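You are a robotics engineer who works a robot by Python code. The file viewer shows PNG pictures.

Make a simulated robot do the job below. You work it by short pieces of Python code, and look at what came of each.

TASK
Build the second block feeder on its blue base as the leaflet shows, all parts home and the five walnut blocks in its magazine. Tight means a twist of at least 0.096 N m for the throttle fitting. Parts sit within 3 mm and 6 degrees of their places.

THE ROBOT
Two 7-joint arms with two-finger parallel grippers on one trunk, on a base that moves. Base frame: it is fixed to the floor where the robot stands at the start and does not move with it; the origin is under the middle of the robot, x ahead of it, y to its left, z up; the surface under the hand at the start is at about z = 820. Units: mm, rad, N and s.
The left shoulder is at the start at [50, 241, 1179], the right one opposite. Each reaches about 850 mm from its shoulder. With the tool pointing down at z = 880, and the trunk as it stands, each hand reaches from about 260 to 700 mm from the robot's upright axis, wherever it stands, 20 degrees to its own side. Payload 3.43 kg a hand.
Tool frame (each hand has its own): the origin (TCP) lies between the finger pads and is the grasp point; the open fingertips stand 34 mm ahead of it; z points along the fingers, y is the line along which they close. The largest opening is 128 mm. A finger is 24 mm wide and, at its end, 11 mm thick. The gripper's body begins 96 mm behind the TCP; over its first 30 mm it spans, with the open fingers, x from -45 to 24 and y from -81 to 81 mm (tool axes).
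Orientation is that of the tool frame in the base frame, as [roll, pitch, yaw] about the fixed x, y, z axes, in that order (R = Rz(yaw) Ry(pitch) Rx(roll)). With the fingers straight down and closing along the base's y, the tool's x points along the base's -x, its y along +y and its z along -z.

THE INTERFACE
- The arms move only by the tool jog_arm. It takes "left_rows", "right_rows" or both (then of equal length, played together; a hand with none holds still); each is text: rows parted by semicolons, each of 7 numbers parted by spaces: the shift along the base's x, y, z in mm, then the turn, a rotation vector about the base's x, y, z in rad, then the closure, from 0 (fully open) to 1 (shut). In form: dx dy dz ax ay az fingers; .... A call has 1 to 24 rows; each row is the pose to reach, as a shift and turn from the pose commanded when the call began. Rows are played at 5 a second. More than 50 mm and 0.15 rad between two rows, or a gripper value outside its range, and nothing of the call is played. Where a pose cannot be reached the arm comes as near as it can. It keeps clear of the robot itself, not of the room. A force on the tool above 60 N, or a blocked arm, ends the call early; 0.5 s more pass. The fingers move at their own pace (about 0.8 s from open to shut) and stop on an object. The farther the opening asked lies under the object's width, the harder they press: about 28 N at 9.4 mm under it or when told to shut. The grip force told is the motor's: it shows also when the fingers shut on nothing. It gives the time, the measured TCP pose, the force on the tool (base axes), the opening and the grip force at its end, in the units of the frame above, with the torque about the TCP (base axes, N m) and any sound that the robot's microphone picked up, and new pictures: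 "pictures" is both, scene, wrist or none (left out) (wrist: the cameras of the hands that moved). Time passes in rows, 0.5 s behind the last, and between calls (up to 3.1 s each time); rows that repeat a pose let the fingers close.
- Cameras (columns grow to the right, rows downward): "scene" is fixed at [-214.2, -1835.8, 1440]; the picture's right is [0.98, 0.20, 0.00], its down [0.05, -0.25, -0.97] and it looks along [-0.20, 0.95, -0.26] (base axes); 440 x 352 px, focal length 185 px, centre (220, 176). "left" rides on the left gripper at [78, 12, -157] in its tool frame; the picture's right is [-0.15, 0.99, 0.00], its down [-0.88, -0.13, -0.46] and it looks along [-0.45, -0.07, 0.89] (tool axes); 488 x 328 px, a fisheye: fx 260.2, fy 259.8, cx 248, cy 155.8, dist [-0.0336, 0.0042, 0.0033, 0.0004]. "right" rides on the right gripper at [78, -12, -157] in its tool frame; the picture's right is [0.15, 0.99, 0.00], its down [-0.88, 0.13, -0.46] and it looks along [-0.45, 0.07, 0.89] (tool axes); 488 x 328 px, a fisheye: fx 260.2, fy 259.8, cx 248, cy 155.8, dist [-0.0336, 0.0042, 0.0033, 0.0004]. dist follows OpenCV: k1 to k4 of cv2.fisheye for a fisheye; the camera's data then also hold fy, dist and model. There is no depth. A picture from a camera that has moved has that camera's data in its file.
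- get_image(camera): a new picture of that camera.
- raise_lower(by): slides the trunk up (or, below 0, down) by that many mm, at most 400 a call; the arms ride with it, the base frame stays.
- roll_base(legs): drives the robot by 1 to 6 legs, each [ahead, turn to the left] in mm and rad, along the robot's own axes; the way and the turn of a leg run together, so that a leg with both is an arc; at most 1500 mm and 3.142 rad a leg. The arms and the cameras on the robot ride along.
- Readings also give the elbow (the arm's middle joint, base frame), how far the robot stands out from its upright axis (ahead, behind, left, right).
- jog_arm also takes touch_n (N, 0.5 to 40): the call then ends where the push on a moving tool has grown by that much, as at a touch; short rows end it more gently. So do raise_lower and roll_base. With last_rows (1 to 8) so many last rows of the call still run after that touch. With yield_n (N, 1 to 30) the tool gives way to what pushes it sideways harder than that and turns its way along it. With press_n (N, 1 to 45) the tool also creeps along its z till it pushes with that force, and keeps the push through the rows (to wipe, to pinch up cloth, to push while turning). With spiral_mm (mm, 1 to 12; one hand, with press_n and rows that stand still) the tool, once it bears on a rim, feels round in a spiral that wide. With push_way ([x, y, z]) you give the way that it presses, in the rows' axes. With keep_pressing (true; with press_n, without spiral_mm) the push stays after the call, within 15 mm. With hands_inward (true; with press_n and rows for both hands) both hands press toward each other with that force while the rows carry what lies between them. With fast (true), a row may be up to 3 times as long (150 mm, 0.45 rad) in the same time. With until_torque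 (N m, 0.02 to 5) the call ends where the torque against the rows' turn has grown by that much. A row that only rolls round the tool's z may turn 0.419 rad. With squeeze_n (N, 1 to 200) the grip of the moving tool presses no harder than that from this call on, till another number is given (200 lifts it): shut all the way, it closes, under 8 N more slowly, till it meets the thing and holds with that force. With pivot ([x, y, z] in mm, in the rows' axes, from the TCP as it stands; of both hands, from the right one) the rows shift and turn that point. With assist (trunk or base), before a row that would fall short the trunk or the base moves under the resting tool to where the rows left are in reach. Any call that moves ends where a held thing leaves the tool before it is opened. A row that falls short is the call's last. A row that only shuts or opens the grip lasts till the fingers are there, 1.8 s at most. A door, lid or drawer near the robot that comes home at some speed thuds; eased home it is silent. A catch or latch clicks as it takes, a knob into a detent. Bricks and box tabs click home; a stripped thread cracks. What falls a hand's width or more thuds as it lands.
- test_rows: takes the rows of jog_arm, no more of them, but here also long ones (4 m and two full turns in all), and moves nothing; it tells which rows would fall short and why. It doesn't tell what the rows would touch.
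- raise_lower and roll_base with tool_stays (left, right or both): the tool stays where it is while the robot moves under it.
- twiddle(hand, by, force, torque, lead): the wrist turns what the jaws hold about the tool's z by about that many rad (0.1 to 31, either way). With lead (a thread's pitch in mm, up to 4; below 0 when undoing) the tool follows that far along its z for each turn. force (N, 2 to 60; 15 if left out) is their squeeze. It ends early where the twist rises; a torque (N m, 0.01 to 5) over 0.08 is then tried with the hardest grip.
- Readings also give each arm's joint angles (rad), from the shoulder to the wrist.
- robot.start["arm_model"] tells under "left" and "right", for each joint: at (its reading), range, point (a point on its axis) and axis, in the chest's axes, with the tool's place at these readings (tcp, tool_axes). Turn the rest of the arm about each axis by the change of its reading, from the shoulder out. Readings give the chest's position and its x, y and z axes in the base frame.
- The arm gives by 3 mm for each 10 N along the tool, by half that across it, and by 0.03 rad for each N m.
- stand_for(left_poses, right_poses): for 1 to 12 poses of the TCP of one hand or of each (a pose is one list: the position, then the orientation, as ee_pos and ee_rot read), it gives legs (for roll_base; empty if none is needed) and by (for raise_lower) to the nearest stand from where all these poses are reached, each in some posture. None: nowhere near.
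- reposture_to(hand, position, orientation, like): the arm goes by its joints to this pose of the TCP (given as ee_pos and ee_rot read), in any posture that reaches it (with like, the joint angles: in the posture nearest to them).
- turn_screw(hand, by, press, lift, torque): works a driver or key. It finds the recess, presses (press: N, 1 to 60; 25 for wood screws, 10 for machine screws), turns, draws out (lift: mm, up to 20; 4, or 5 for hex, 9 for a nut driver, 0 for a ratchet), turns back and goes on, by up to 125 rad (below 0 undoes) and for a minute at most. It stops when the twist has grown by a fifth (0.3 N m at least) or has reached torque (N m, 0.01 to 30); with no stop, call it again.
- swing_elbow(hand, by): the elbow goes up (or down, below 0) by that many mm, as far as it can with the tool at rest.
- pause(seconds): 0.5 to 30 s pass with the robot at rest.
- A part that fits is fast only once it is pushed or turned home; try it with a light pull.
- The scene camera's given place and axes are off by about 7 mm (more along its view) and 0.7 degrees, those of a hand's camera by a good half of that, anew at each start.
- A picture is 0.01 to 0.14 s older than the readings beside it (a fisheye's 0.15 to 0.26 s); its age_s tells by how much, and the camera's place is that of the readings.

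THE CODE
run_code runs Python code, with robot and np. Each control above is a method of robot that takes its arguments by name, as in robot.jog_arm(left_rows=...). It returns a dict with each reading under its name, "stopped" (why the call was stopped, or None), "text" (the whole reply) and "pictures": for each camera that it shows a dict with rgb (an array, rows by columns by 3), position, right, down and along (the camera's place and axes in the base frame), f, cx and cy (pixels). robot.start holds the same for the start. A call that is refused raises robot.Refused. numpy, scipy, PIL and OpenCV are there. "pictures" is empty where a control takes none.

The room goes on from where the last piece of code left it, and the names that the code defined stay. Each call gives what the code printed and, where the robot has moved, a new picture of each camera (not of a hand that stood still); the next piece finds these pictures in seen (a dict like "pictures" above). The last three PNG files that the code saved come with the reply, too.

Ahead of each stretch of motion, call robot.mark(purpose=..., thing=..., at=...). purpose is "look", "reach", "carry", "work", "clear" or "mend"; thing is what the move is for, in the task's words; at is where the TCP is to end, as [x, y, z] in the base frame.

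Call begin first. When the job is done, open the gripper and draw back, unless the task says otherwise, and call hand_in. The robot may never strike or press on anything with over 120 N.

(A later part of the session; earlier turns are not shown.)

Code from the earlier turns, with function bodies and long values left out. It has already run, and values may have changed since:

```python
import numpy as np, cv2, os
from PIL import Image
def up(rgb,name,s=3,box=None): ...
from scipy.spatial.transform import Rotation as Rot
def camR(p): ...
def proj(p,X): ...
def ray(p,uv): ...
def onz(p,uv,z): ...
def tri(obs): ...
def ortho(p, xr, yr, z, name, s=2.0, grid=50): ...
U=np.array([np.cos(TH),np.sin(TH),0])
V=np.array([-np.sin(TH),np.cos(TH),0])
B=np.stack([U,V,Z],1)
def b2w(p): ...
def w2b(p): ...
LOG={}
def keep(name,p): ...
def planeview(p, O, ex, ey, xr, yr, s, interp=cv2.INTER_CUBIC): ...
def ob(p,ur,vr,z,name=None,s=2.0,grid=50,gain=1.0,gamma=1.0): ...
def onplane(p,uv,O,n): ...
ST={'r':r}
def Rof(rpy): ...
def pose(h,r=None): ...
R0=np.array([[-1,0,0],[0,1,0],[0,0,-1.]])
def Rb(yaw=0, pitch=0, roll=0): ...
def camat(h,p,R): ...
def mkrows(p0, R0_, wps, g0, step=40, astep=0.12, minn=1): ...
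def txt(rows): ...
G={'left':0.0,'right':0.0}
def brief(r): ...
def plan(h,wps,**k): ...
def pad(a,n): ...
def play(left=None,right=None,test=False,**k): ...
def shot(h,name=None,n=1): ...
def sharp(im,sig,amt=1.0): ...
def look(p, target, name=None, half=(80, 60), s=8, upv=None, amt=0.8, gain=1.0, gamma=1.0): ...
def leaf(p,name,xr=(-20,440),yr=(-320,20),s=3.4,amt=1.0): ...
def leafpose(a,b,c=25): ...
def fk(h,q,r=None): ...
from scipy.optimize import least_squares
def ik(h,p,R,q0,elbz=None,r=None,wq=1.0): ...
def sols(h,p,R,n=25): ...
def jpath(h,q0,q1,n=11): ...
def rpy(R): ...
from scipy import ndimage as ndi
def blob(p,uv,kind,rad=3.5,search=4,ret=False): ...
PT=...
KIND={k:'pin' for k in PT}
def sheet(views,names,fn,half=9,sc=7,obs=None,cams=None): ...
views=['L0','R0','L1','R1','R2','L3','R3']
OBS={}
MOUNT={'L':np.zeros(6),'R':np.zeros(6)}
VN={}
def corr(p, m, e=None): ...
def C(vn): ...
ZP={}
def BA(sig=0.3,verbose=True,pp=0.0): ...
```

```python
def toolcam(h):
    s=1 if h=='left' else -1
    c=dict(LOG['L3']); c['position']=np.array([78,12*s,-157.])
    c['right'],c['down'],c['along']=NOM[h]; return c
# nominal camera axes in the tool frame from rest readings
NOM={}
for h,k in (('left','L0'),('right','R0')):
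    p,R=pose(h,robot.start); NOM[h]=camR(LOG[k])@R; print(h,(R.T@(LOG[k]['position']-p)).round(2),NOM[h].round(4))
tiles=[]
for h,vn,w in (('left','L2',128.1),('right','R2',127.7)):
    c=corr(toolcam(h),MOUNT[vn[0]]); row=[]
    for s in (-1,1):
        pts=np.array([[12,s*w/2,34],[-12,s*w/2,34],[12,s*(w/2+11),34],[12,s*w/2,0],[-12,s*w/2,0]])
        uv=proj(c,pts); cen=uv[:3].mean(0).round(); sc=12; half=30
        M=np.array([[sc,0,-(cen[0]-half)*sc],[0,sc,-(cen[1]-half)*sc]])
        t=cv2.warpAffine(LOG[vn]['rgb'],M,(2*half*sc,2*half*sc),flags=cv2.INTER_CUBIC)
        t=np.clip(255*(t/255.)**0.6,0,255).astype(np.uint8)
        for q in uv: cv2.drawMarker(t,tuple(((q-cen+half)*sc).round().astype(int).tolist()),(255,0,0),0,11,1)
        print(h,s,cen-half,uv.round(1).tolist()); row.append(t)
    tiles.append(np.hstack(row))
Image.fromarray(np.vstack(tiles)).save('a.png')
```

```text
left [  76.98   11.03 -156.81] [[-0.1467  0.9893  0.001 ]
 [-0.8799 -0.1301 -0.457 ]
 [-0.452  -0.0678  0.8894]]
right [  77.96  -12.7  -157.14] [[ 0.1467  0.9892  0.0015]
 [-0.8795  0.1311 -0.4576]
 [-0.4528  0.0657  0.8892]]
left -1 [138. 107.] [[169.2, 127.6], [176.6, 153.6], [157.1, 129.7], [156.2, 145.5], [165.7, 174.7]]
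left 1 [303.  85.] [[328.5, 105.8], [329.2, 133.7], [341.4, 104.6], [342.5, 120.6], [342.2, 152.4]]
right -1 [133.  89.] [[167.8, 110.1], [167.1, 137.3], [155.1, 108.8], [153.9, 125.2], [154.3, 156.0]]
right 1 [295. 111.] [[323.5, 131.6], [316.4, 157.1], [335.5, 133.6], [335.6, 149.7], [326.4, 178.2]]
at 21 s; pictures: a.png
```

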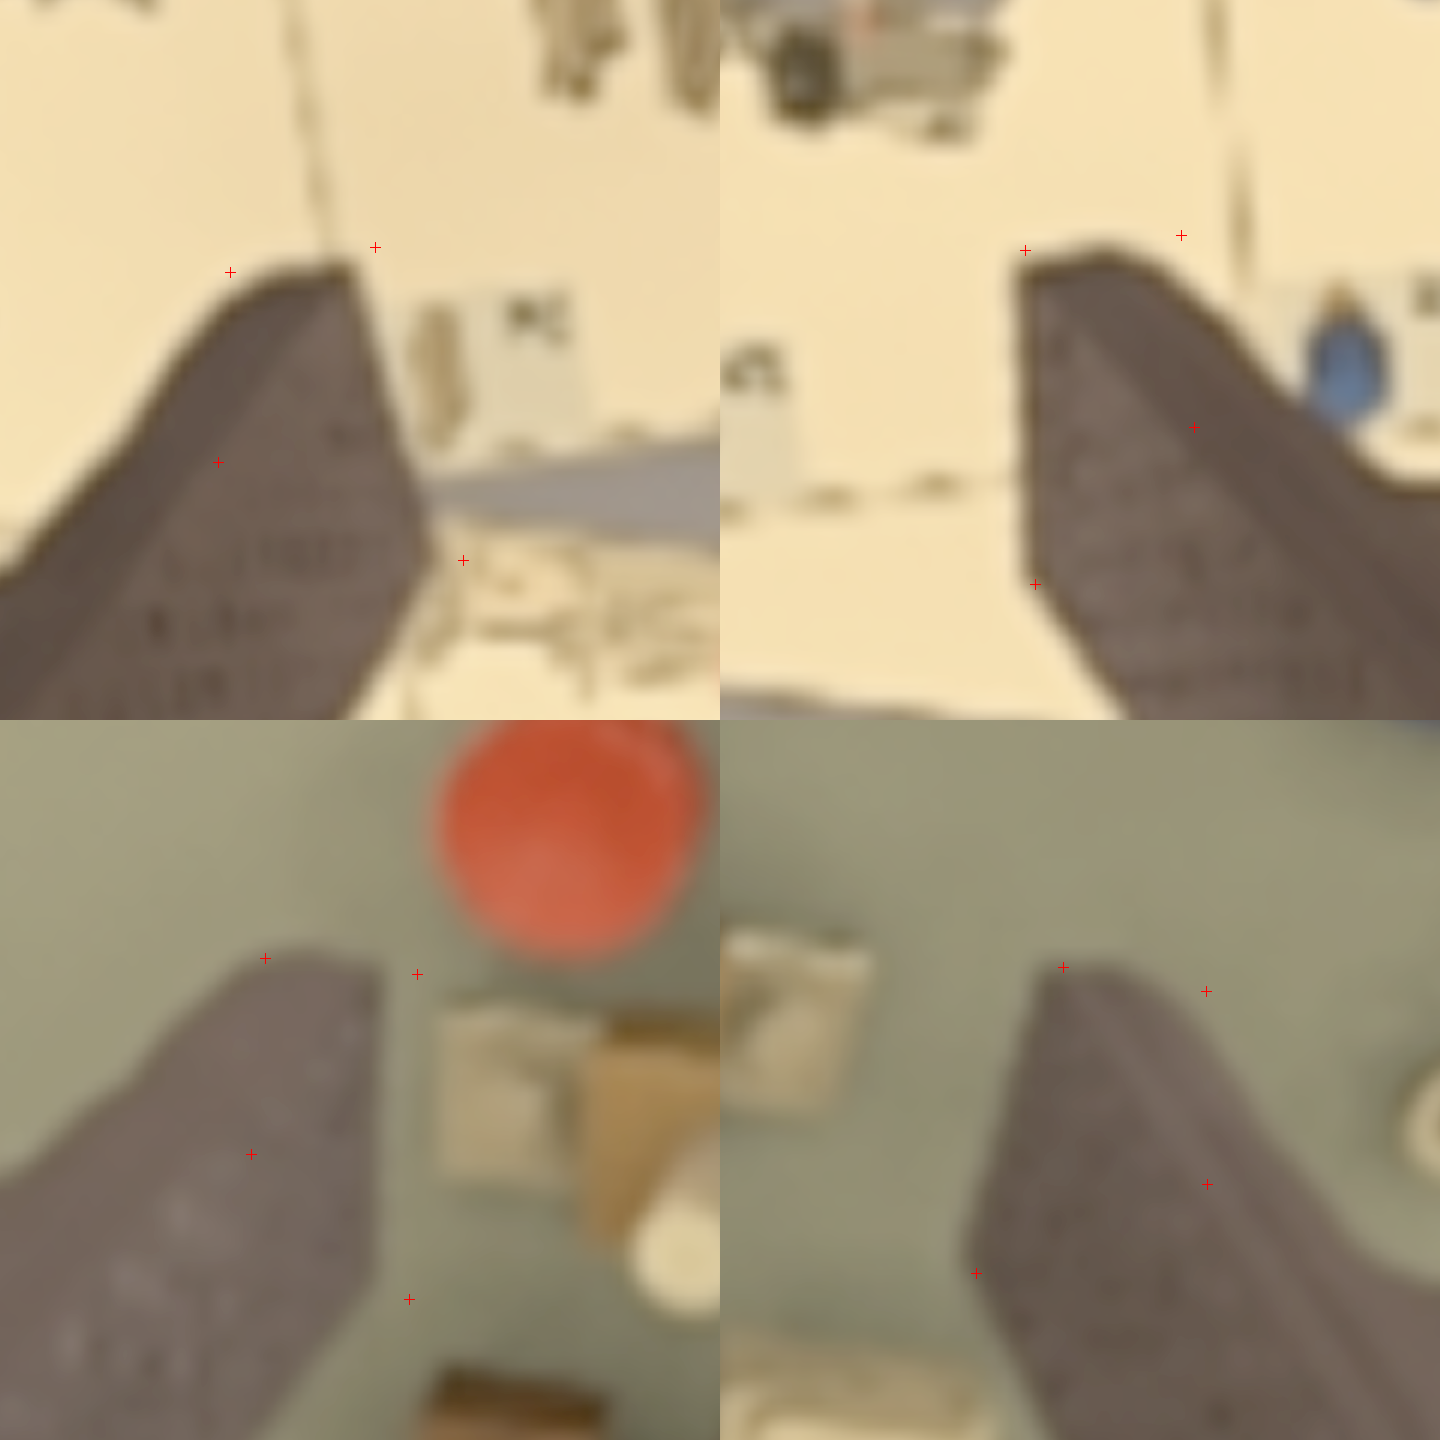

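```python
def orth(M):
    a,_,b=np.linalg.svd(M); return a@b
for h,s in (('left',1),('right',-1)):
    rr=np.array([-0.1467*s,0.9892,0]); al=np.array([-0.4524,-0.0671*s,0.8893]); NOM[h]=orth(np.array([rr,np.cross(al,rr),al]))
FING={'L':(128.1,np.array([[167.7,128.5],[174.7,152.8],[327.6,106.9],[328.4,133.3]])),'R':(127.8,np.array([[165.25,109.7],[164.4,135.8],[321.7,131.4],[315.0,155.8]]))}
HN={'L':'left','R':'right'}
EXTRA=[]  # functions (dict name->point) -> residual list
def BA(sig=0.25,verbose=True):
    from collections import Counter
    from scipy.sparse import lil_matrix
    cnt=Counter(k for v,k in OBS); names=[k for k in PT if cnt[k]>=2]
    obs=[(v,k,uv) for (v,k),uv in OBS.items() if k in names]; vs=sorted(set(v for v,_,_ in obs))
    byv={v:([names.index(k) for vv,k,_ in obs if vv==v],np.array([uv for vv,_,uv in obs if vv==v])) for v in vs}
    x0=np.r_[MOUNT['L'],MOUNT['R'],np.concatenate([VN.get(v,np.zeros(6)) for v in vs]),np.concatenate([PT[k] for k in names]),11.4,0.2]
    nv=len(vs); sm=np.array([3,3,3,.006,.006,.006]); sv=np.array([.45,.45,.45,.0015,.0015,.0015])
    TC={a:toolcam(HN[a]) for a in 'LR'}
    def f(x,full=False):
        m={'L':x[:6],'R':x[6:12]}; e=x[12:12+6*nv].reshape(-1,6); X=x[12+6*nv:-2].reshape(-1,3); W=b2w(X); out=[];d={}
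        for i,v in enumerate(vs):
            idx,uv=byv[v]; rs=proj(corr(LOG[v],m[v[0]],e[i]),W[idx])-uv; d[v]=rs
            n=np.linalg.norm(rs,axis=1,keepdims=True)/sig; w=np.sqrt(np.log1p(n**2/4)*4)/np.maximum(n,1e-9)
            out.append((rs/sig*w).ravel())
        out+= [m['L']/sm,m['R']/sm,(e/sv).ravel()]
        hw,dy=x[-2:]
        for a in 'LR':
            w,uv=FING[a]; y=w/2+dy
            rs=proj(corr(TC[a],m[a]),np.array([[hw,-y,34],[-hw,-y,34],[hw,y,34],[-hw,y,34]]))-uv; d[a]=rs; out.append(rs.ravel()/0.35)
        out.append([(hw-11.5)/0.6,(dy-0.2)/0.3])
        out.append(np.array([(X[names.index(k)][2]-z)/s for k,(z,s) in ZP.items() if k in names]))
        D=dict(zip(names,X))
        for g in EXTRA: out.append(np.asarray(g(D),float))
        return d if full else np.concatenate(out)
    s=least_squares(f,x0,x_scale=np.r_[sm,sm,np.tile(sv,nv),np.ones(3*len(names)+2)],method='lm',xtol=1e-5,ftol=1e-5); x=s.x
    cov=np.linalg.pinv(s.jac.T@s.jac,rcond=1e-14); sd=np.sqrt(np.diag(cov))
    MOUNT['L']=x[:6];MOUNT['R']=x[6:12]
    for i,v in enumerate(vs): VN[v]=x[12+6*i:18+6*i]
    X=x[12+6*nv:-2].reshape(-1,3); SD=sd[12+6*nv:-2].reshape(-1,3)
    for k,xx in zip(names,X): PT[k]=xx
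    d=f(x,True); k6=np.array([1,1,1,1e3,1e3,1e3])
    print('mount L',(x[:6]*k6).round(1),'+-',(sd[:6]*k6).round(1),'finger rms %.2f'%d['L'].std())
    print('mount R',(x[6:12]*k6).round(1),'+-',(sd[6:12]*k6).round(1),'finger rms %.2f'%d['R'].std(),x[-2:].round(2))
    for v in vs:
        bad=[(names[i],rs.round(1).tolist()) for i,rs in zip(byv[v][0],d[v]) if np.linalg.norm(rs)>0.8]
        if verbose is True or bad: print(v,len(d[v]),'rms %.2f'%np.sqrt((d[v]**2).mean()),(VN[v]*k6).round(1),bad)
    if verbose:
        for k,xx,ss in zip(names,X,SD): 
            if verbose is True or k in verbose: print(k,xx.round(1),ss.round(1),cnt[k])
np.set_printoptions(suppress=True,linewidth=160)
BA(verbose=['A1','Y2'])
new={'tr1':(712,381,830),'tr2':(665,384,830),'va1':(535,325,828),'va2':(539,236,828),'vp1':(535,308,856),'vp2':(537,273,856),
     'cp1':(567,614,842),'cp2':(582,506,842),'eye':(585,465,835),'tk1':(585,832,835),'tk2':(578,703,835),'nut':(597,412,835),'nut2':(630,5,835)}
for k,vv in new.items(): PT[k]=np.array(vv,float); KIND[k]='dark'
views=['L0','R0','L1','R1','L2','R2','L3','R3']
def detect(views,names,rad=2.5,search=4,minc=10):
    for vn in views:
        for k in names:
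            c=blob(LOG[vn],proj(C(vn),b2w(PT[k]))[0],KIND[k],rad=rad,search=search,ret=True)
            if c is not None and c[1]>minc: OBS[(vn,k)]=c[0]
            else: OBS.pop((vn,k),None)
def sheet(views,names,fn,half=9,sc=6):
    rows=[]
    for vn in views:
        p=LOG[vn]; row=[]
        for k in names:
            uv=proj(C(vn),b2w(PT[k]))[0]
            M=np.array([[sc,0,-(uv[0]-half)*sc],[0,sc,-(uv[1]-half)*sc]])
            t=cv2.warpAffine(np.asarray(p['rgb']).astype(np.uint8),M,(2*half*sc,2*half*sc),flags=cv2.INTER_CUBIC)
            t=np.clip(255*(t/255.)**0.75,0,255).astype(np.uint8)
            cv2.drawMarker(t,(half*sc,half*sc),(255,0,0),0,7,1)
            if (vn,k) in OBS:
                o=(OBS[(vn,k)]-uv+half)*sc; cv2.circle(t,(int(round(o[0])),int(round(o[1]))),2,(0,255,0),-1)
            cv2.putText(t,vn+' '+k,(2,12),0,0.4,(255,255,0),1); t[0]=0;t[:,0]=0; row.append(t)
        rows.append(np.hstack(row))
    Image.fromarray(np.vstack(rows)).save(fn)
detect(views,list(new)); sheet(views,list(new),'a.png',half=10,sc=6)
```

```text
mount L [-1.   1.8  2.5 -6.7  1.7 -3.6] +- [0.5 0.7 0.9 3.3 2.1 1.3] finger rms 0.15
mount R [ 5.3  0.8 -1.6 -2.1 -1.3 -0.3] +- [0.5 0.9 1.  4.2 2.3 1.3] finger rms 0.11 [11.37  0.24]
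A1 [507.3 860.8 840.1] [1.  0.7 1.9] 3
Y2 [489.1 464.  839.3] [0.9 0.8 1.2] 5
at 21 s; pictures: a.png
```

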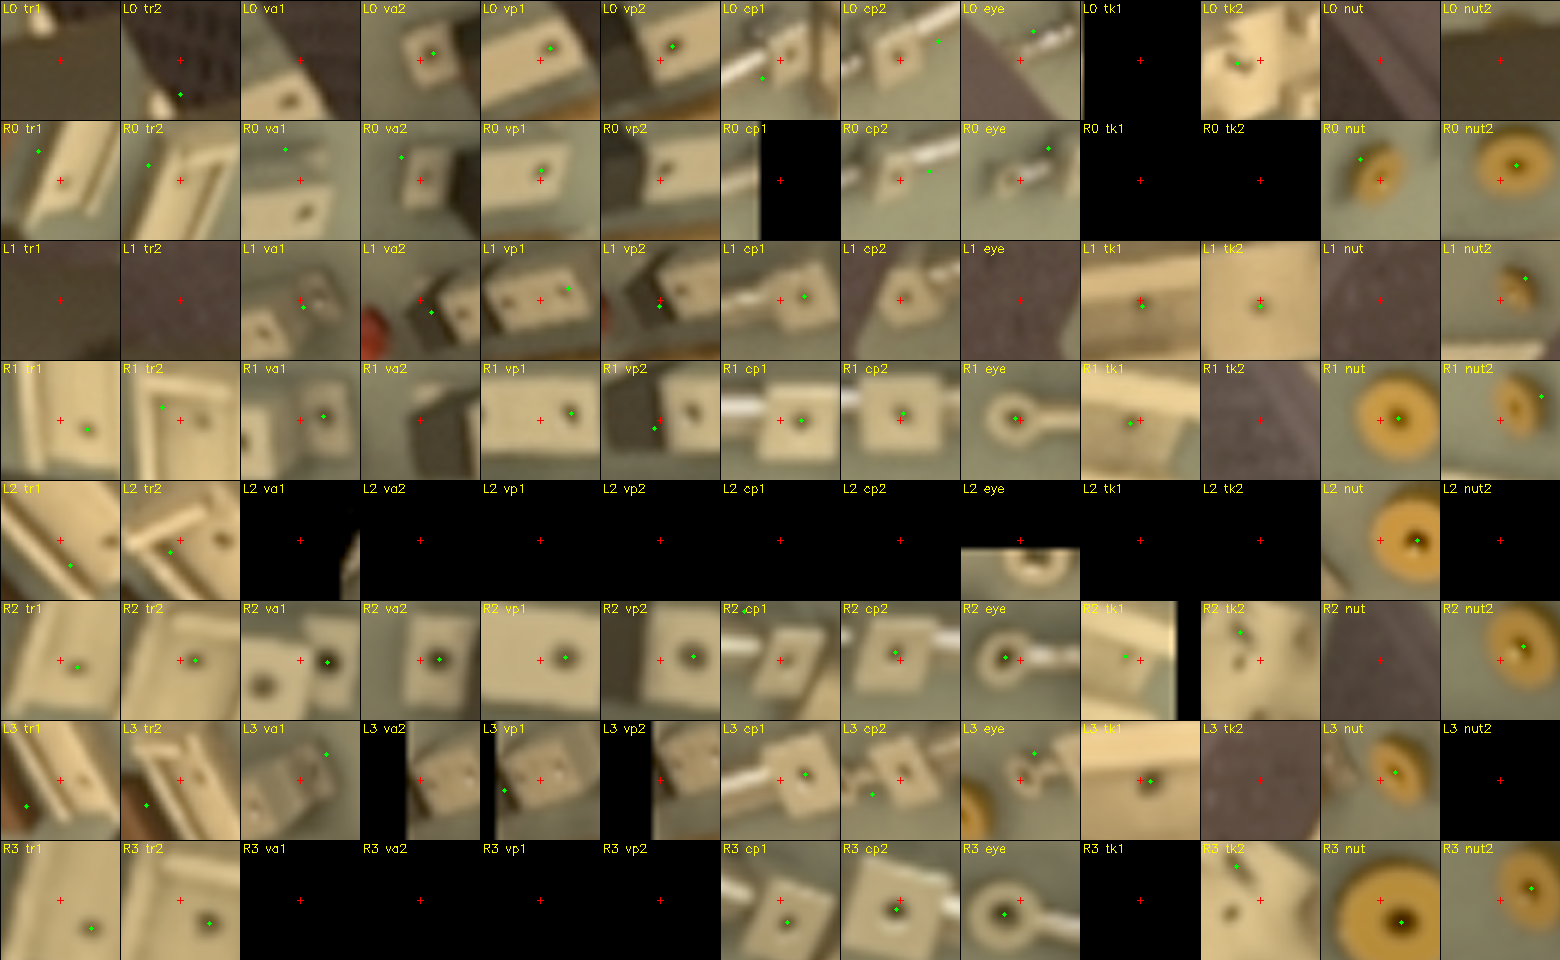

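```python
good={'tr1':['R1','R2','R3'],'tr2':['R2','R3'],'va1':['R1','R2'],'va2':['L0','R2'],'vp1':['L0','R0','L1','R1','R2'],'vp2':['L0','R2'],
 'cp1':['L1','R1','L3','R3'],'cp2':['R1','R2','R3'],'eye':['R1','R2','R3'],'tk1':['L1','R1','L3'],'tk2':['L0','L1'],'nut':['R1','L2','L3','R3'],'nut2':['R0','R2','R3']}
for k in list(OBS):
    if k[1] in good and k[0] not in good[k[1]]: del OBS[k]
BA(verbose=False)
more={'tr1':['L2','L3','R0'],'tr2':['L2','R1'],'vp2':['R1','L1'],'cp1':['R2','L0'],'cp2':['L0','L1'],'tk2':['R2','R3']}
for k,vv in more.items(): detect(vv,[k],rad=2.0,search=1,minc=5)
BA()
sheet(views,list(new),'a.png',half=10,sc=6)
```

```text
mount L [-0.8  1.7  0.5 -7.9  0.9 -3.9] +- [0.4 0.6 0.8 2.7 1.8 1.2] finger rms 0.17
mount R [ 5.1  0.8 -3.3 -3.2 -0.3 -1.4] +- [0.4 0.7 0.8 3.2 1.8 1.2] finger rms 0.11 [11.47  0.76]
L0 9 rms 0.30 [ 0.1  0.2  0.2 -1.4 -0.8  2.9] [('tk2', [0.3, 0.9])]
L1 12 rms 0.28 [ 0.4  0.1 -0.1  0.   1.3  0.8] [('vp1', [-0.8, 0.3])]
L2 1 rms 1.01 [-0.1 -0.1 -0.2  0.8 -1.1  0.1] [('nut', [-1.1, -0.9])]
mount L [-0.5  2.1 -0.  -6.6 -0.2 -4.3] +- [0.4 0.6 0.8 2.6 1.7 1.2] finger rms 0.18
mount R [ 5.2  0.8 -3.8 -3.4 -0.6 -1.6] +- [0.4 0.7 0.8 3.  1.7 1.2] finger rms 0.12 [11.5  0.9]
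L0 11 rms 0.44 [ 0.1  0.4  0.2 -1.8 -0.9  3.1] [('tk2', [1.7, 0.6])]
L1 14 rms 0.85 [ 0.5  0.1 -0.1 -0.1  2.2  1.1] [('vp1', [-0.8, 0.4]), ('vp2', [3.5, -2.5])]
L2 3 rms 0.17 [-0.3 -0.2 -0.5  1.4 -2.9  0. ] []
L3 15 rms 0.24 [ 0.1 -0.1 -0.  -0.   2.4 -3.7] [('tr1', [0.8, 0.5])]
R0 6 rms 0.10 [-0.1  0.1  0.2 -0.1 -1.1  1.8] []
R1 22 rms 0.15 [ 0.   0.4  0.2 -2.1 -0.2 -0.6] []
R2 17 rms 0.12 [ 0.2  0.2  0.2 -1.4  0.4 -0. ] []
R3 8 rms 0.13 [-0.3 -0.3 -0.7  2.6 -0.  -1.8] []
A1 [506.9 861.5 841.6] [0.9 0.6 1.6] 3
A2 [467.  861.2 840.9] [0.9 0.6 1.6] 3
B1 [507.6 788.4 841.5] [0.9 0.5 1.4] 3
B2 [467.4 788.  841.6] [0.8 0.5 1.3] 3
V1 [420.  865.5 840.5] [0.8 0.6 1.6] 3
V2 [420.6 773.3 840.3] [0.8 0.5 1.3] 3
T1 [487.6 712.3 841.6] [0.8 0.6 1.1] 4
T2 [488.9 579.8 841.6] [0.8 0.6 1. ] 5
Y1 [489.  514.1 841.6] [0.8 0.6 1. ] 5
Y2 [489.4 464.1 841.3] [0.8 0.5 1. ] 5
S2 [402.5 901.1 832.9] [0.9 0.7 2.4] 2
S3 [524.1 439.3 836. ] [0.9 0.6 1.2] 2
S4 [405.6 438.8 835.1] [0.8 0.6 1.1] 4
tr1 [719.6 389.7 826.9] [1.1 0.6 1.1] 6
tr2 [668.9 390.8 827.3] [1.  0.6 1.1] 4
va1 [535.3 332.1 827.8] [0.9 0.6 1.4] 2
va2 [539.3 240.6 828.1] [1.5 0.6 2.9] 2
vp1 [536.7 314.6 849.5] [0.9 0.5 1.1] 5
vp2 [538.2 280.2 849.9] [0.9 0.5 1.3] 4
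cp1 [568.4 621.5 840.4] [0.9 0.5 1. ] 6
cp2 [582.2 506.7 840.2] [0.9 0.6 1. ] 5
eye [587.5 463.3 832.4] [0.9 0.6 1.2] 3
tk1 [589.6 834.5 829.8] [1.1 0.6 1.5] 3
tk2 [584.4 702.  829.3] [1.  0.7 1.2] 4
nut [598.9 417.2 833. ] [0.9 0.5 1. ] 4
nut2 [628.8  10.6 830.7] [1.3 0.7 1.3] 3
at 21 s; pictures: a.png
```

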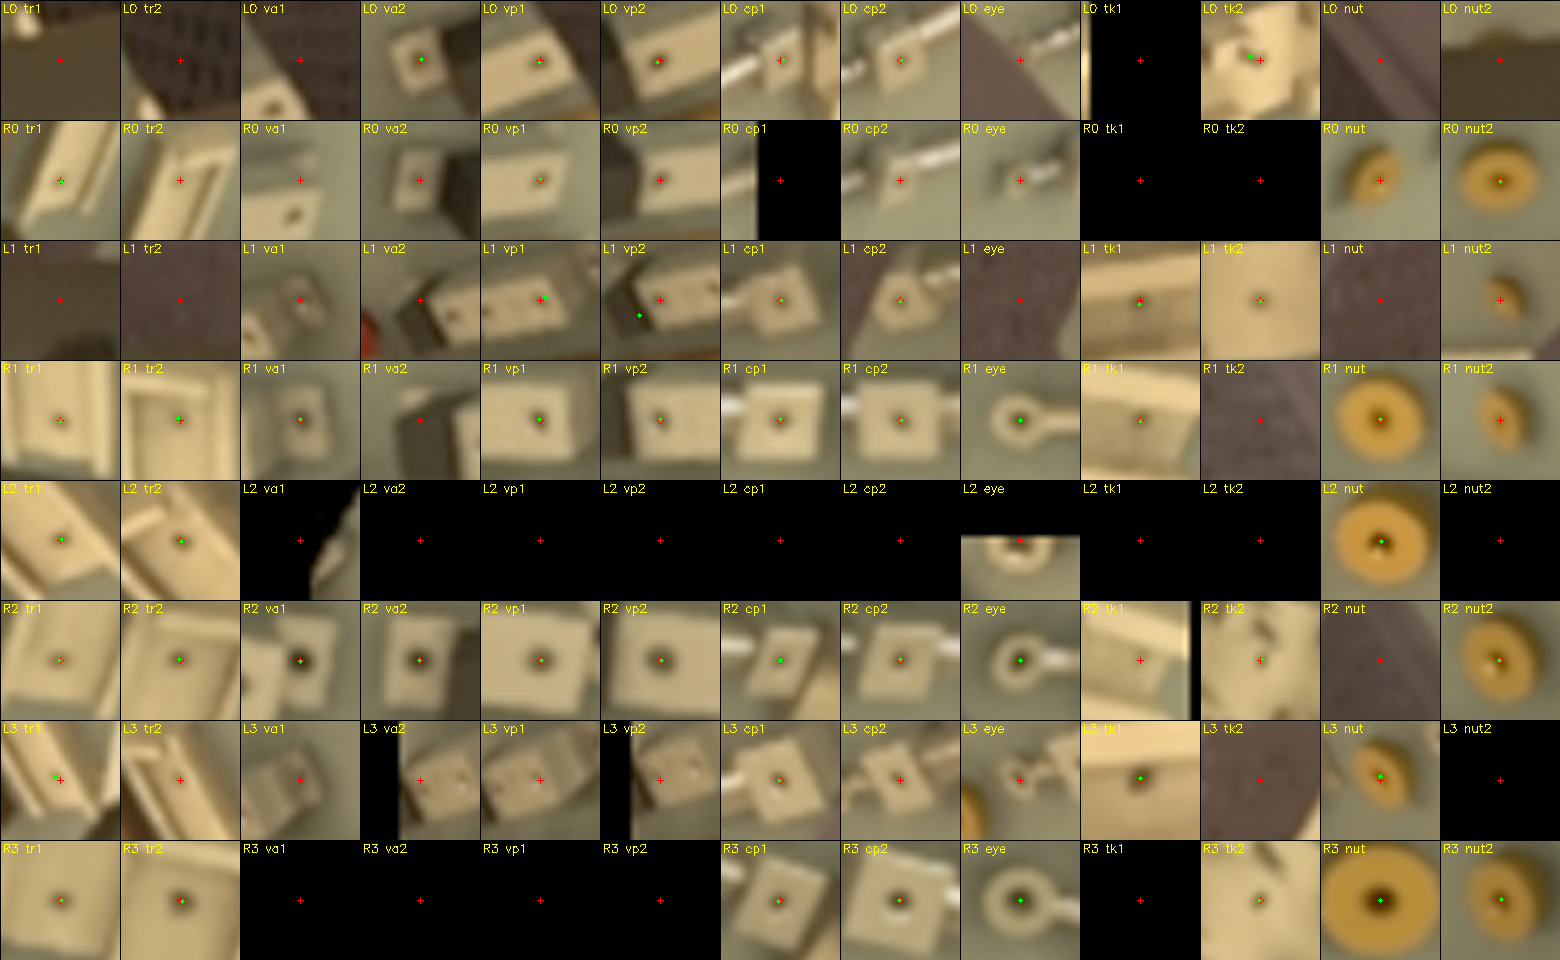

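```python
for k in [('L1','vp2'),('L0','tk2'),('L3','tr1'),('L1','tk1'),('L3','tk1')][:3]: OBS.pop(k,None)
def ob(p,ur,vr,z,name=None,s=2.0,grid=50,gain=1.0,gamma=1.0,amt=0.0,marks=None):
    if isinstance(p,str): lab=p; p=C(p)
    else: lab=''
    im=planeview(p,[0,0,z],-V,-U,(-vr[1],-vr[0]),(-ur[1],-ur[0]),s,cv2.INTER_LANCZOS4)
    im=np.clip(255*(im/255.*gain)**gamma,0,255).astype(np.uint8)
    if amt:
        D=np.linalg.norm(p['position']-b2w([np.mean(ur),np.mean(vr),z])); im=sharp(im,s*D/260,amt)
    if grid:
        for x in np.arange(np.ceil(ur[0]/grid)*grid,ur[1],grid):
            r=int((ur[1]-x)*s); cv2.putText(im,str(int(x)),(2,r+4),0,0.4,(255,255,0),1)
            for y in np.arange(np.ceil(vr[0]/grid)*grid,vr[1],grid):
                c=int((vr[1]-y)*s); cv2.drawMarker(im,(c,r),(0,200,255),0,3,1)
        for y in np.arange(np.ceil(vr[0]/grid)*grid,vr[1],grid):
            c=int((vr[1]-y)*s); cv2.putText(im,str(int(y)),(c-12,12),0,0.4,(255,255,0),1)
    if marks is not None:
        for m in marks:
            m=np.asarray(m,float)
            if len(m)==3:
                o=w2b(p['position']); m=o+(m-o)*(z-o[2])/(m[2]-o[2])
            cv2.drawMarker(im,(int((vr[1]-m[1])*s),int((ur[1]-m[0])*s)),(255,0,0),0,9,1)
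    cv2.putText(im,'%s z=%.0f'%(lab,z),(40,im.shape[0]-8),0,0.5,(255,255,255),1)
    if name: Image.fromarray(im).save(name)
    return im
def save(im,n): Image.fromarray(im).save(n)
save(np.vstack([ob(v,(545,630),(635,875),848,s=5,grid=10,amt=0.8) for v in ('L1','L3','R1')]),'a.png')
save(np.hstack([ob(v,(635,745),(355,425),835,s=7,grid=10,amt=0.8) for v in ('R2','R3','L2')]),'b.png')
for v in ('L1','L3','R1','R2','R3','L2'): print(v,w2b(C(v)['position']).round())
```

```text
L1 [ 301.  757. 1293.]
L3 [ 416.  871. 1188.]
R1 [ 386.  524. 1239.]
R2 [ 423.  265. 1179.]
R3 [ 478.  342. 1133.]
L2 [ 463.  675. 1119.]
at 21 s; pictures: a.png, b.png
```

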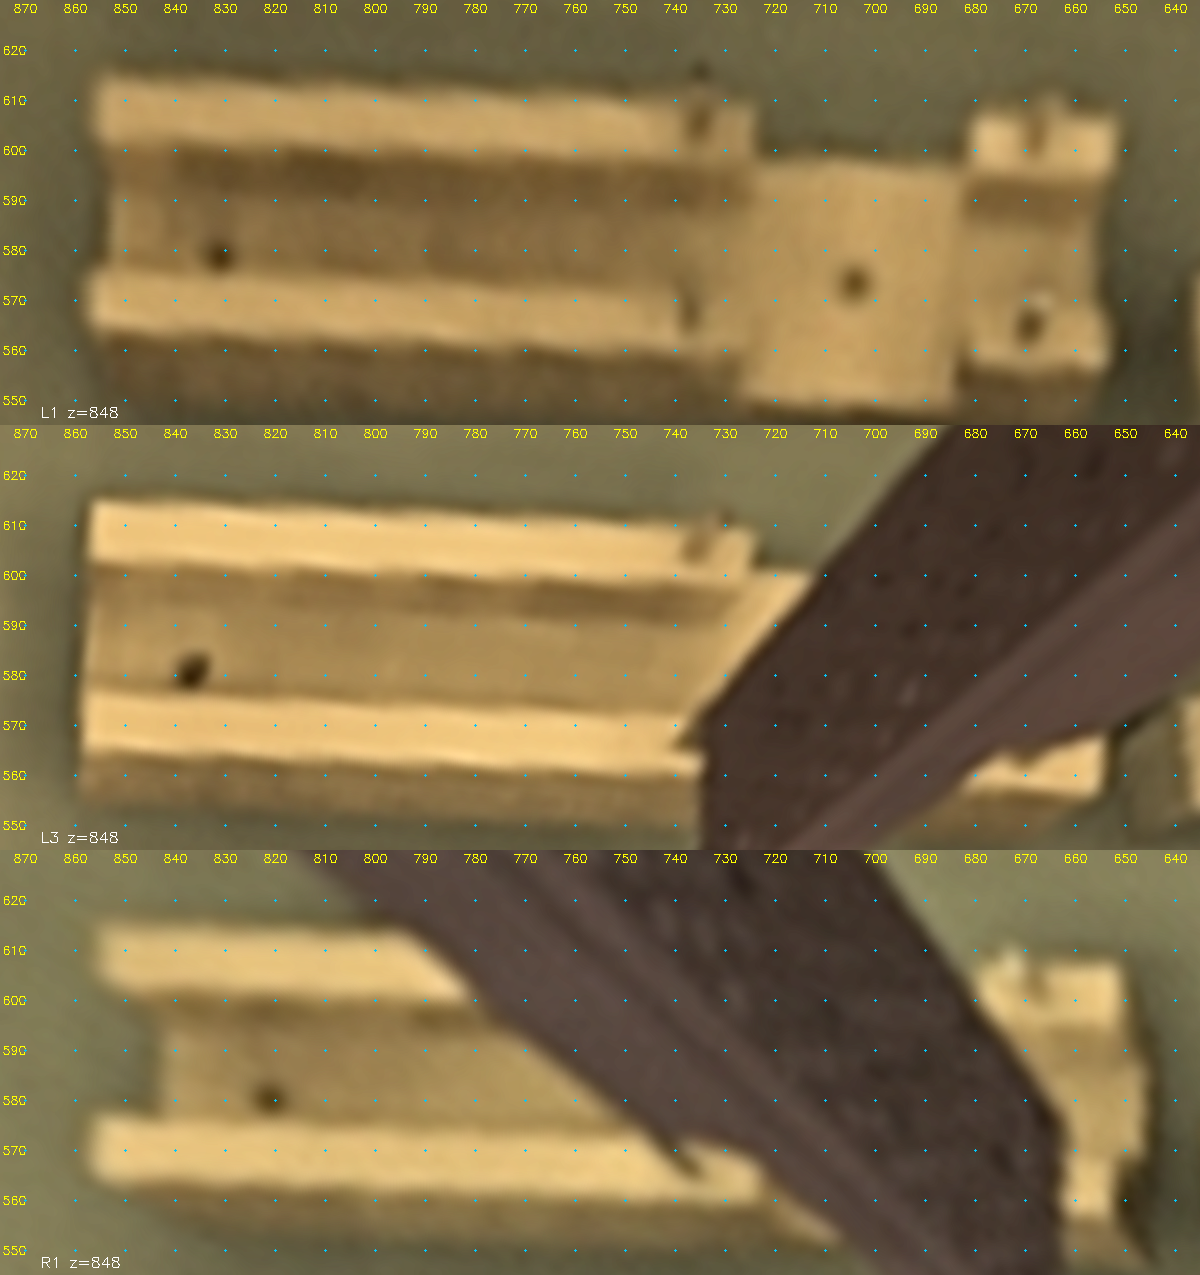

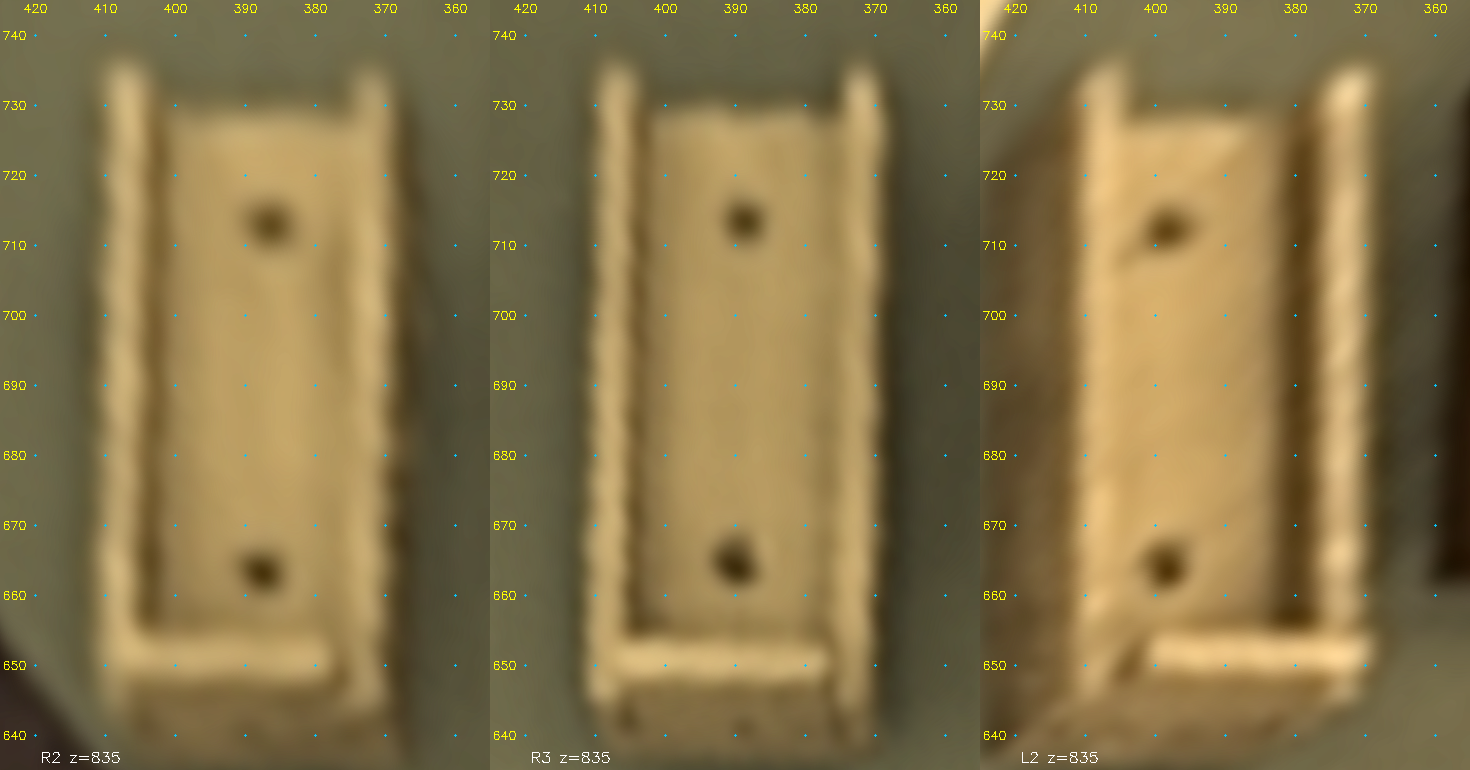

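```python
def cl(w): return float(np.clip(1-w/128.,0,1))
def smooth(h,wps,n=None,step=42,astep=0.125,ease=True):
    # one flowing path through the waypoints (corner-cut), eased at both ends
    p0,Rr=pose(h); rows=plan(h,wps,step=2.0,astep=0.006)
    rows=np.vstack([np.r_[np.zeros(6),G[h]],rows])
    if len(wps)>1:
        k=max(1,min(14,len(rows)//5)); pd=np.vstack([2*rows[0]-rows[k:0:-1],rows,2*rows[-1]-rows[-2:-k-2:-1]])
        rows=np.stack([np.convolve(pd[:,j],np.ones(2*k+1)/(2*k+1),'valid') for j in range(7)],1)
    Rs=Rot.from_rotvec(rows[:,3:6]); da=(Rs[1:]*Rs[:-1].inv()).magnitude()
    d=np.maximum(np.linalg.norm(np.diff(rows[:,:3],axis=0),axis=1)/step,da/astep)+1e-6; s=np.r_[0,np.cumsum(d)]
    N=max(n or 1,int(np.ceil(s[-1]+(0.9 if ease else 0))))
    w=np.ones(N)
    if ease and N>=3: w[0]=0.6; w[-1]=0.5
    t=np.cumsum(w)/w.sum()*s[-1]
    out=np.stack([np.interp(t,s,rows[:,j]) for j in range(7)],1); out[:,6]=np.clip(out[:,6],0,1); return out
def both(lw,rw,**k):
    n=max(len(smooth('left',lw,**k)),len(smooth('right',rw,**k))); return smooth('left',lw,n,**k),smooth('right',rw,n,**k)
L,Rr=both([((586.7,765,935),Rb(87.8),cl(76))],[((672,440,1005),Rb(0,28),cl(100)),((688,390.3,935),Rb(-1,0),cl(66))])
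t=play(L,Rr,test=True)
q=np.array(ST['r']['right_joint angles']); q[3]=0.035; pts=fk('right',q)[2]; print('wrist reach',np.linalg.norm(pts[5]-pts[1]))
```

```text
14 rows: every row is in reach
wrist reach 610.5941234194844
at 21 s; pictures: scene
```

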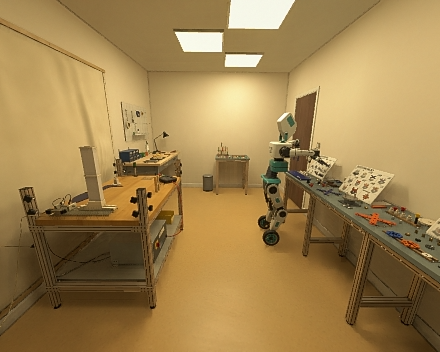

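```python
robot.mark(purpose='reach',thing='track (left hand) and tray (right hand)',at=b2w((586.7,765,862)).round().tolist())
r=play(L,Rr)
RD={}
def snap(h,name,n=6):
    p=shot(h,name,n); RD[name]=ST['r']; pp,R=pose(h)
    print(name,'cam in tool',(R.T@(p['position']-pp)).round(1),'rot',(Rot.from_matrix(orth(camR(p)@R).T@NOM[h]).as_rotvec()*1e3).round(1)); return p
snap('left','L4'); snap('right','R5')
BASE=['A1','A2','B1','B2','V1','V2','T1','T2','Y1','Y2']
names=BASE+['tk1','tk2','cp1','cp2','eye','tr1','tr2','nut']
detect(['L4','R5'],names,rad=4,search=3)
sheet(['L4','R5'],names[:9],'a.png',half=12,sc=7);sheet(['L4','R5'],names[9:],'b.png',half=12,sc=7)
```

```text
t=24.4 stopped=None
 left b=[586.3 764.1 933.3] roll/pitch/yaw=[ 0.   0.1 87.7] F=[-0.3  0.1  0.1] T=[0.002 0.01  0.   ] w=81.1 g=0.2 q=[ 1.23  0.89 -1.15  1.7  -1.77  1.75 -0.83]
 right b=[687.8 392.  936. ] roll/pitch/yaw=[ 0.3  0.5 -1.1] F=[-0.2  0.5  0.1] T=[-0.037  0.018  0.   ] w=66.0 g=0.0 q=[ 1.51  0.16 -1.49  0.9  -1.66  1.58 -2.43]
  > left joints allow a turn about the tool's z of: [2.094, -3.84]
  > right joints allow a turn about the tool's z of: [5.411, -0.524]
L4 cam in tool [  77.3   11.7 -157.3] rot [ 1.   3.6 -0.5]
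R5 cam in tool [  79.   -12.6 -157.6] rot [ 1.3  4.8 -0.3]
at 24 s; pictures: scene, right, left, a.png, b.png
```

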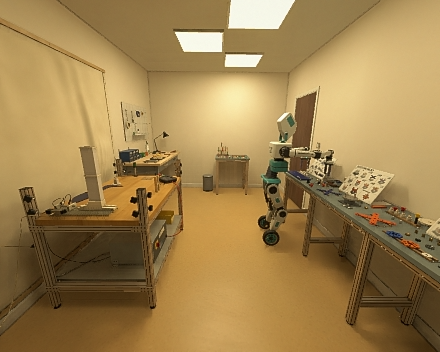

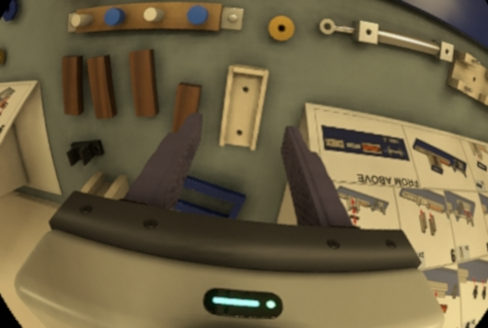

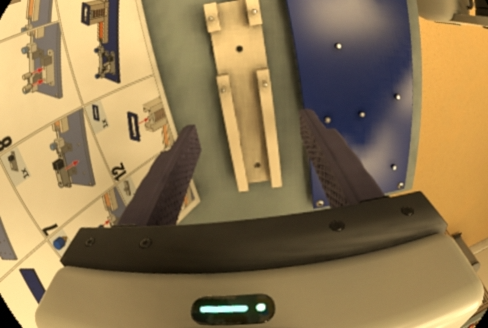

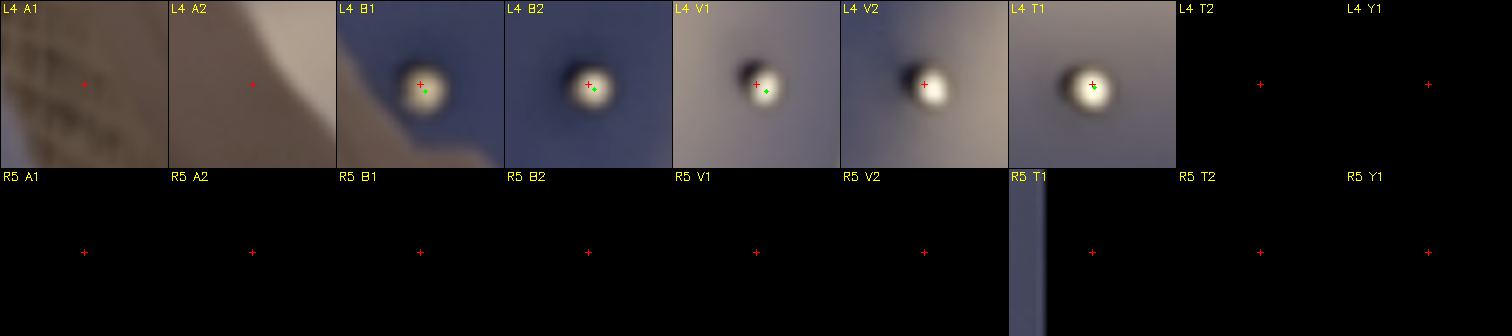

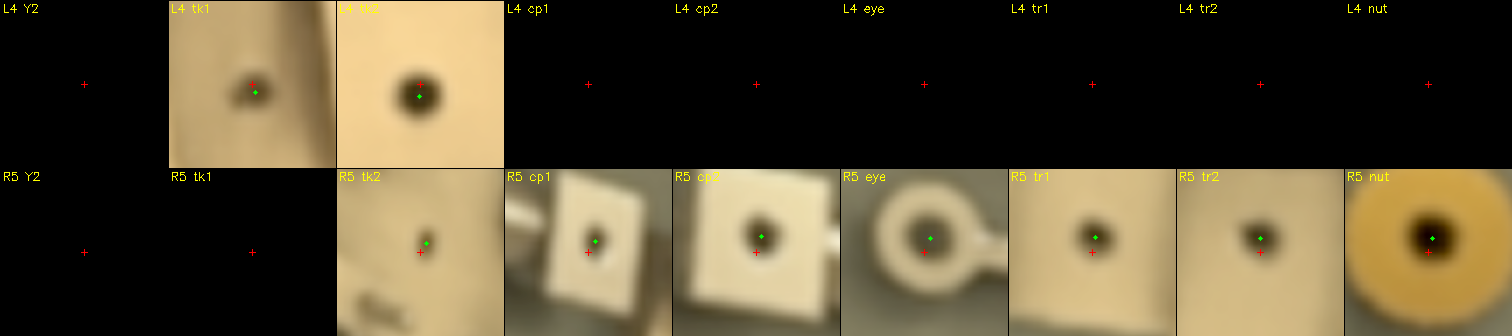

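```python
def tcp_from_cam(h,p):
    R=orth(camR(p)).T@NOM[h]; s=1 if h=='left' else -1
    return np.asarray(p['position'])-R@np.array([78,12*s,-157.]),R
def showpose(p,R,lab=''):
    e=Rot.from_matrix(B.T@R@R0.T).as_euler('xyz',degrees=True); print(lab,w2b(p).round(2),(e*[1,-1,1]).round(2))
for h,vn in (('left','L4'),('right','R5')):
    showpose(*pose(h),'read'); showpose(*tcp_from_cam(h,r['pictures'][h]),'rpic') if r['pictures'] else None
    showpose(*tcp_from_cam(h,LOG[vn]),'shot'); showpose(*tcp_from_cam(h,seen[h]),'seen')
    for i in range(2): showpose(*tcp_from_cam(h,robot.get_image(camera=h)['pictures'][h]),'again')
print(open('now.json').read()[:1500])
```

```text
read [586.26 764.15 933.3 ] [ 0.02  0.11 87.73]
shot [586.64 764.25 933.28] [-0.03 -0.09 87.75]
seen [586.64 764.25 933.28] [-0.03 -0.09 87.75]
again [586.64 764.25 933.28] [-0.03 -0.09 87.75]
again [586.64 764.25 933.28] [-0.03 -0.09 87.75]
read [687.76 392.01 936.  ] [ 0.32  0.46 -1.14]
shot [685.97 391.23 936.21] [ 0.25  0.18 -1.12]
seen [685.97 391.23 936.21] [ 0.25  0.18 -1.12]
again [685.97 391.23 936.21] [ 0.25  0.18 -1.12]
again [685.97 391.23 936.21] [ 0.25  0.18 -1.12]
{"scene": "pics/087_scene", "right": "pics/087_right", "left": "pics/087_left"}
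at 24 s; pictures: none, as the robot has not moved
```

```python
TCPC={a:NOM[HN[a]]@(-np.array([78,12*s,-157.])) for a,s in (('L',1),('R',-1))}  # TCP in camera axes
def corr(p,m,e=None,a=None):
    M=orth(camR(p)); pos=np.asarray(p['position'],float)
    if e is not None:
        T=pos+TCPC[a]@M; Re=Rot.from_rotvec(e[3:]).as_matrix(); pos=T+e[:3]+Re@(pos-T); M=M@Re.T
    c=dict(p); c['position']=pos+m[:3]@M
    c['right'],c['down'],c['along']=Rot.from_rotvec(m[3:]).as_matrix().T@M; return c
def C(vn): return corr(LOG[vn],MOUNT[vn[0]],VN.get(vn),vn[0])
def TP(vn):
    p,R=tcp_from_cam(HN[vn[0]],LOG[vn]); e=VN.get(vn,np.zeros(6)); return p+e[:3],Rot.from_rotvec(e[3:]).as_matrix()@R
SV={}
def BA(sig=0.25,verbose=True):
    from collections import Counter
    cnt=Counter(k for v,k in OBS); names=[k for k in PT if cnt[k]>=2]
    obs=[(v,k,uv) for (v,k),uv in OBS.items() if k in names]; vs=sorted(set(v for v,_,_ in obs))
    byv={v:([names.index(k) for vv,k,_ in obs if vv==v],np.array([uv for vv,_,uv in obs if vv==v])) for v in vs}
    x0=np.r_[MOUNT['L'],MOUNT['R'],np.concatenate([VN.get(v,np.zeros(6)) for v in vs]),np.concatenate([PT[k] for k in names]),11.4,0.5]
    nv=len(vs); sm=np.array([3,3,3,.006,.006,.006]); sv=np.array([.3,.3,.3,.002,.002,.002]); n0=12+6*nv; N=len(x0)
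    TC={a:toolcam(HN[a]) for a in 'LR'}
    def rview(v,m,e,X):
        idx,uv=byv[v]; return proj(corr(LOG[v],m,e,v[0]),b2w(X[idx]))-uv
    def rest(x,d=None):
        m={'L':x[:6],'R':x[6:12]}; e=x[12:n0].reshape(-1,6); X=x[n0:-2].reshape(-1,3); out=[m['L']/sm,m['R']/sm]; hw,dy=x[-2:]
        for a in 'LR':
            w,uv=FING[a]; y=w/2+dy
            rs=proj(corr(TC[a],m[a]),np.array([[hw,-y,34],[-hw,-y,34],[hw,y,34],[-hw,y,34]]))-uv; out.append(rs.ravel()/0.35)
            if d is not None: d[a]=rs
        out.append([(hw-11.5)/0.6,(dy-0.3)/0.7])
        out.append(np.array([(X[names.index(k)][2]-z)/s for k,(z,s) in ZP.items() if k in names]))
        D=dict(zip(names,X))
        for g in EXTRA: out.append(np.asarray(g(D),float))
        return np.concatenate(out)
    x=x0.copy(); st=np.array([1e-2]*3+[1e-5]*3); steps=np.r_[st,st,np.tile(st,nv),np.full(N-n0,1e-2)]
    for it in range(6):
        H=np.zeros((N,N)); g=np.zeros(N); X=x[n0:-2].reshape(-1,3); d={}
        for i,v in enumerate(vs):
            mo=0 if v[0]=='L' else 6; m=x[mo:mo+6]; e=x[12+6*i:18+6*i]; r0=rview(v,m,e,X); d[v]=r0; idx=byv[v][0]
            J=np.zeros((len(idx),2,N))
            for j in range(6):
                dd=np.zeros(6); dd[j]=st[j]; J[:,:,mo+j]=(rview(v,m+dd,e,X)-r0)/st[j]; J[:,:,12+6*i+j]=(rview(v,m,e+dd,X)-r0)/st[j]
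            for j in range(3):
                dd=np.zeros(3); dd[j]=0.01; dr=(rview(v,m,e,X+dd)-r0)/0.01
                for a,k in enumerate(idx): J[a,:,n0+3*k+j]=dr[a]
            nn=np.linalg.norm(r0,axis=1)/sig; w=(1/np.sqrt(1+nn**2/(4 if it>0 else 100))/sig)[:,None]
            Jw=(J*w[:,:,None]).reshape(-1,N); H+=Jw.T@Jw; g+=Jw.T@(r0*w).ravel()
            s_=SV.get(v,sv); ii=np.arange(12+6*i,18+6*i); H[ii,ii]+=1/s_**2; g[ii]+=e/s_**2
        r0=rest(x,d); J=np.zeros((len(r0),N))
        for j in list(range(12))+list(range(n0,N)):
            xx=x.copy(); xx[j]+=steps[j]; J[:,j]=(rest(xx)-r0)/steps[j]
        H+=J.T@J+1e-6*np.eye(N); g+=J.T@r0; x=x-np.linalg.solve(H,g)
    sd=np.sqrt(np.diag(np.linalg.inv(H)))
    MOUNT['L']=x[:6];MOUNT['R']=x[6:12]
    for i,v in enumerate(vs): VN[v]=x[12+6*i:18+6*i]
    X=x[n0:-2].reshape(-1,3); SD=sd[n0:-2].reshape(-1,3)
    for k,xx in zip(names,X): PT[k]=xx
    k6=np.array([1,1,1,1e3,1e3,1e3])
    print('mount L',(x[:6]*k6).round(1),'+-',(sd[:6]*k6).round(1),'finger rms %.2f'%d['L'].std())
    print('mount R',(x[6:12]*k6).round(1),'+-',(sd[6:12]*k6).round(1),'finger rms %.2f'%d['R'].std(),x[-2:].round(2))
    for v in vs:
        bad=[(names[i],rs.round(1).tolist()) for i,rs in zip(byv[v][0],d[v]) if np.linalg.norm(rs)>0.9]
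        if verbose is True or bad or (verbose and v in verbose): print(v,len(d[v]),'rms %.2f'%np.sqrt((d[v]**2).mean()),(VN[v]*k6).round(1),bad)
    if verbose:
        for k,xx,ss in zip(names,X,SD): 
            if verbose is True or k in verbose: print(k,xx.round(1),ss.round(1),cnt[k])
VN.clear()
for k in [('L4','V1'),('L4','T1'),('L4','V2')]: OBS.pop(k,None)
for k in ('V1','V2','T1'):
    c=blob(LOG['L4'],proj(C('L4'),b2w(PT[k]))[0]+[1,0.5],'bright',rad=3.5,search=2); OBS[('L4',k)]=c
EXTRA[:]=[lambda D:(np.array([D[k][2] for k in BASE])-np.mean([D[k][2] for k in BASE]))/0.25]
BA()
```

```text
mount L [-0.2  2.6 -2.2 -4.9 -1.2 -4. ] +- [0.3 0.4 0.7 1.8 1.3 1.1] finger rms 0.21
mount R [ 5.2  1.3 -5.7 -2.2 -0.6 -0.6] +- [0.4 0.5 0.7 2.1 1.5 1.1] finger rms 0.15 [11.6   1.62]
L0 10 rms 0.18 [ 0.2  0.1  0.   0.6 -1.8 -4.5] []
L1 13 rms 0.25 [ 0.1  0.3  0.1  3.5 -0.9  0.4] []
L2 3 rms 0.15 [-0.2 -0.2  0.1 -3.3  0.9 -2.6] []
L3 14 rms 0.21 [-0.1 -0.  -0.   0.6  0.6  5.3] []
L4 7 rms 0.16 [-0.4 -0.2 -0.2 -1.4  0.7 -2.2] []
R0 6 rms 0.12 [-0.  -0.  -0.1 -0.2  1.5 -1.7] []
R1 22 rms 0.15 [ 0.2  0.   0.1  1.  -2.4  0.7] []
R2 17 rms 0.15 [-0.   0.3 -0.1  1.8 -0.3  0.6] []
R3 8 rms 0.22 [-0.4 -0.3  0.  -2.8  4.1  1. ] []
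R5 7 rms 0.11 [ 0.7  0.1 -0.1 -0.5 -4.3 -1.4] []
A1 [505.6 861.3 844. ] [0.5 0.4 0.7] 3
A2 [465.6 860.8 843.9] [0.5 0.4 0.7] 3
B1 [506.4 788.3 844. ] [0.4 0.3 0.7] 4
B2 [466.  787.8 844. ] [0.4 0.3 0.7] 4
V1 [418.6 865.  843.9] [0.4 0.4 0.7] 4
V2 [419.1 773.1 843.9] [0.4 0.3 0.7] 4
T1 [486.5 712.1 843.9] [0.4 0.3 0.7] 5
T2 [487.5 579.8 844. ] [0.4 0.4 0.7] 5
Y1 [487.6 514.2 843.9] [0.4 0.4 0.7] 5
Y2 [487.9 464.2 843.9] [0.4 0.4 0.7] 5
S2 [401.2 900.7 835.9] [0.5 0.5 2.1] 2
S3 [522.6 439.5 838. ] [0.6 0.4 1.1] 2
S4 [404.2 439.1 837.4] [0.5 0.4 0.9] 4
tr1 [717.7 389.8 828.5] [0.6 0.4 0.9] 6
tr2 [667.1 390.6 828.9] [0.5 0.3 0.9] 5
va1 [533.7 332.4 829.6] [0.6 0.4 1.2] 2
va2 [537.8 240.8 829.4] [1.3 0.5 3.1] 2
vp1 [535.2 314.8 851.3] [0.5 0.4 0.9] 5
vp2 [536.8 280.4 851.4] [0.7 0.4 1.2] 3
cp1 [566.9 621.5 842.8] [0.4 0.4 0.7] 7
cp2 [580.5 506.7 842.7] [0.4 0.3 0.8] 6
eye [585.8 463.5 834.8] [0.5 0.3 0.9] 4
tk1 [588.7 834.3 832.1] [0.4 0.5 1. ] 4
tk2 [583.5 702.3 831.4] [0.4 0.4 0.9] 5
nut [597.2 417.5 835. ] [0.5 0.3 0.8] 5
nut2 [627.   11.  832.2] [0.9 0.6 1.2] 3
at 24 s; pictures: none, as the robot has not moved
```

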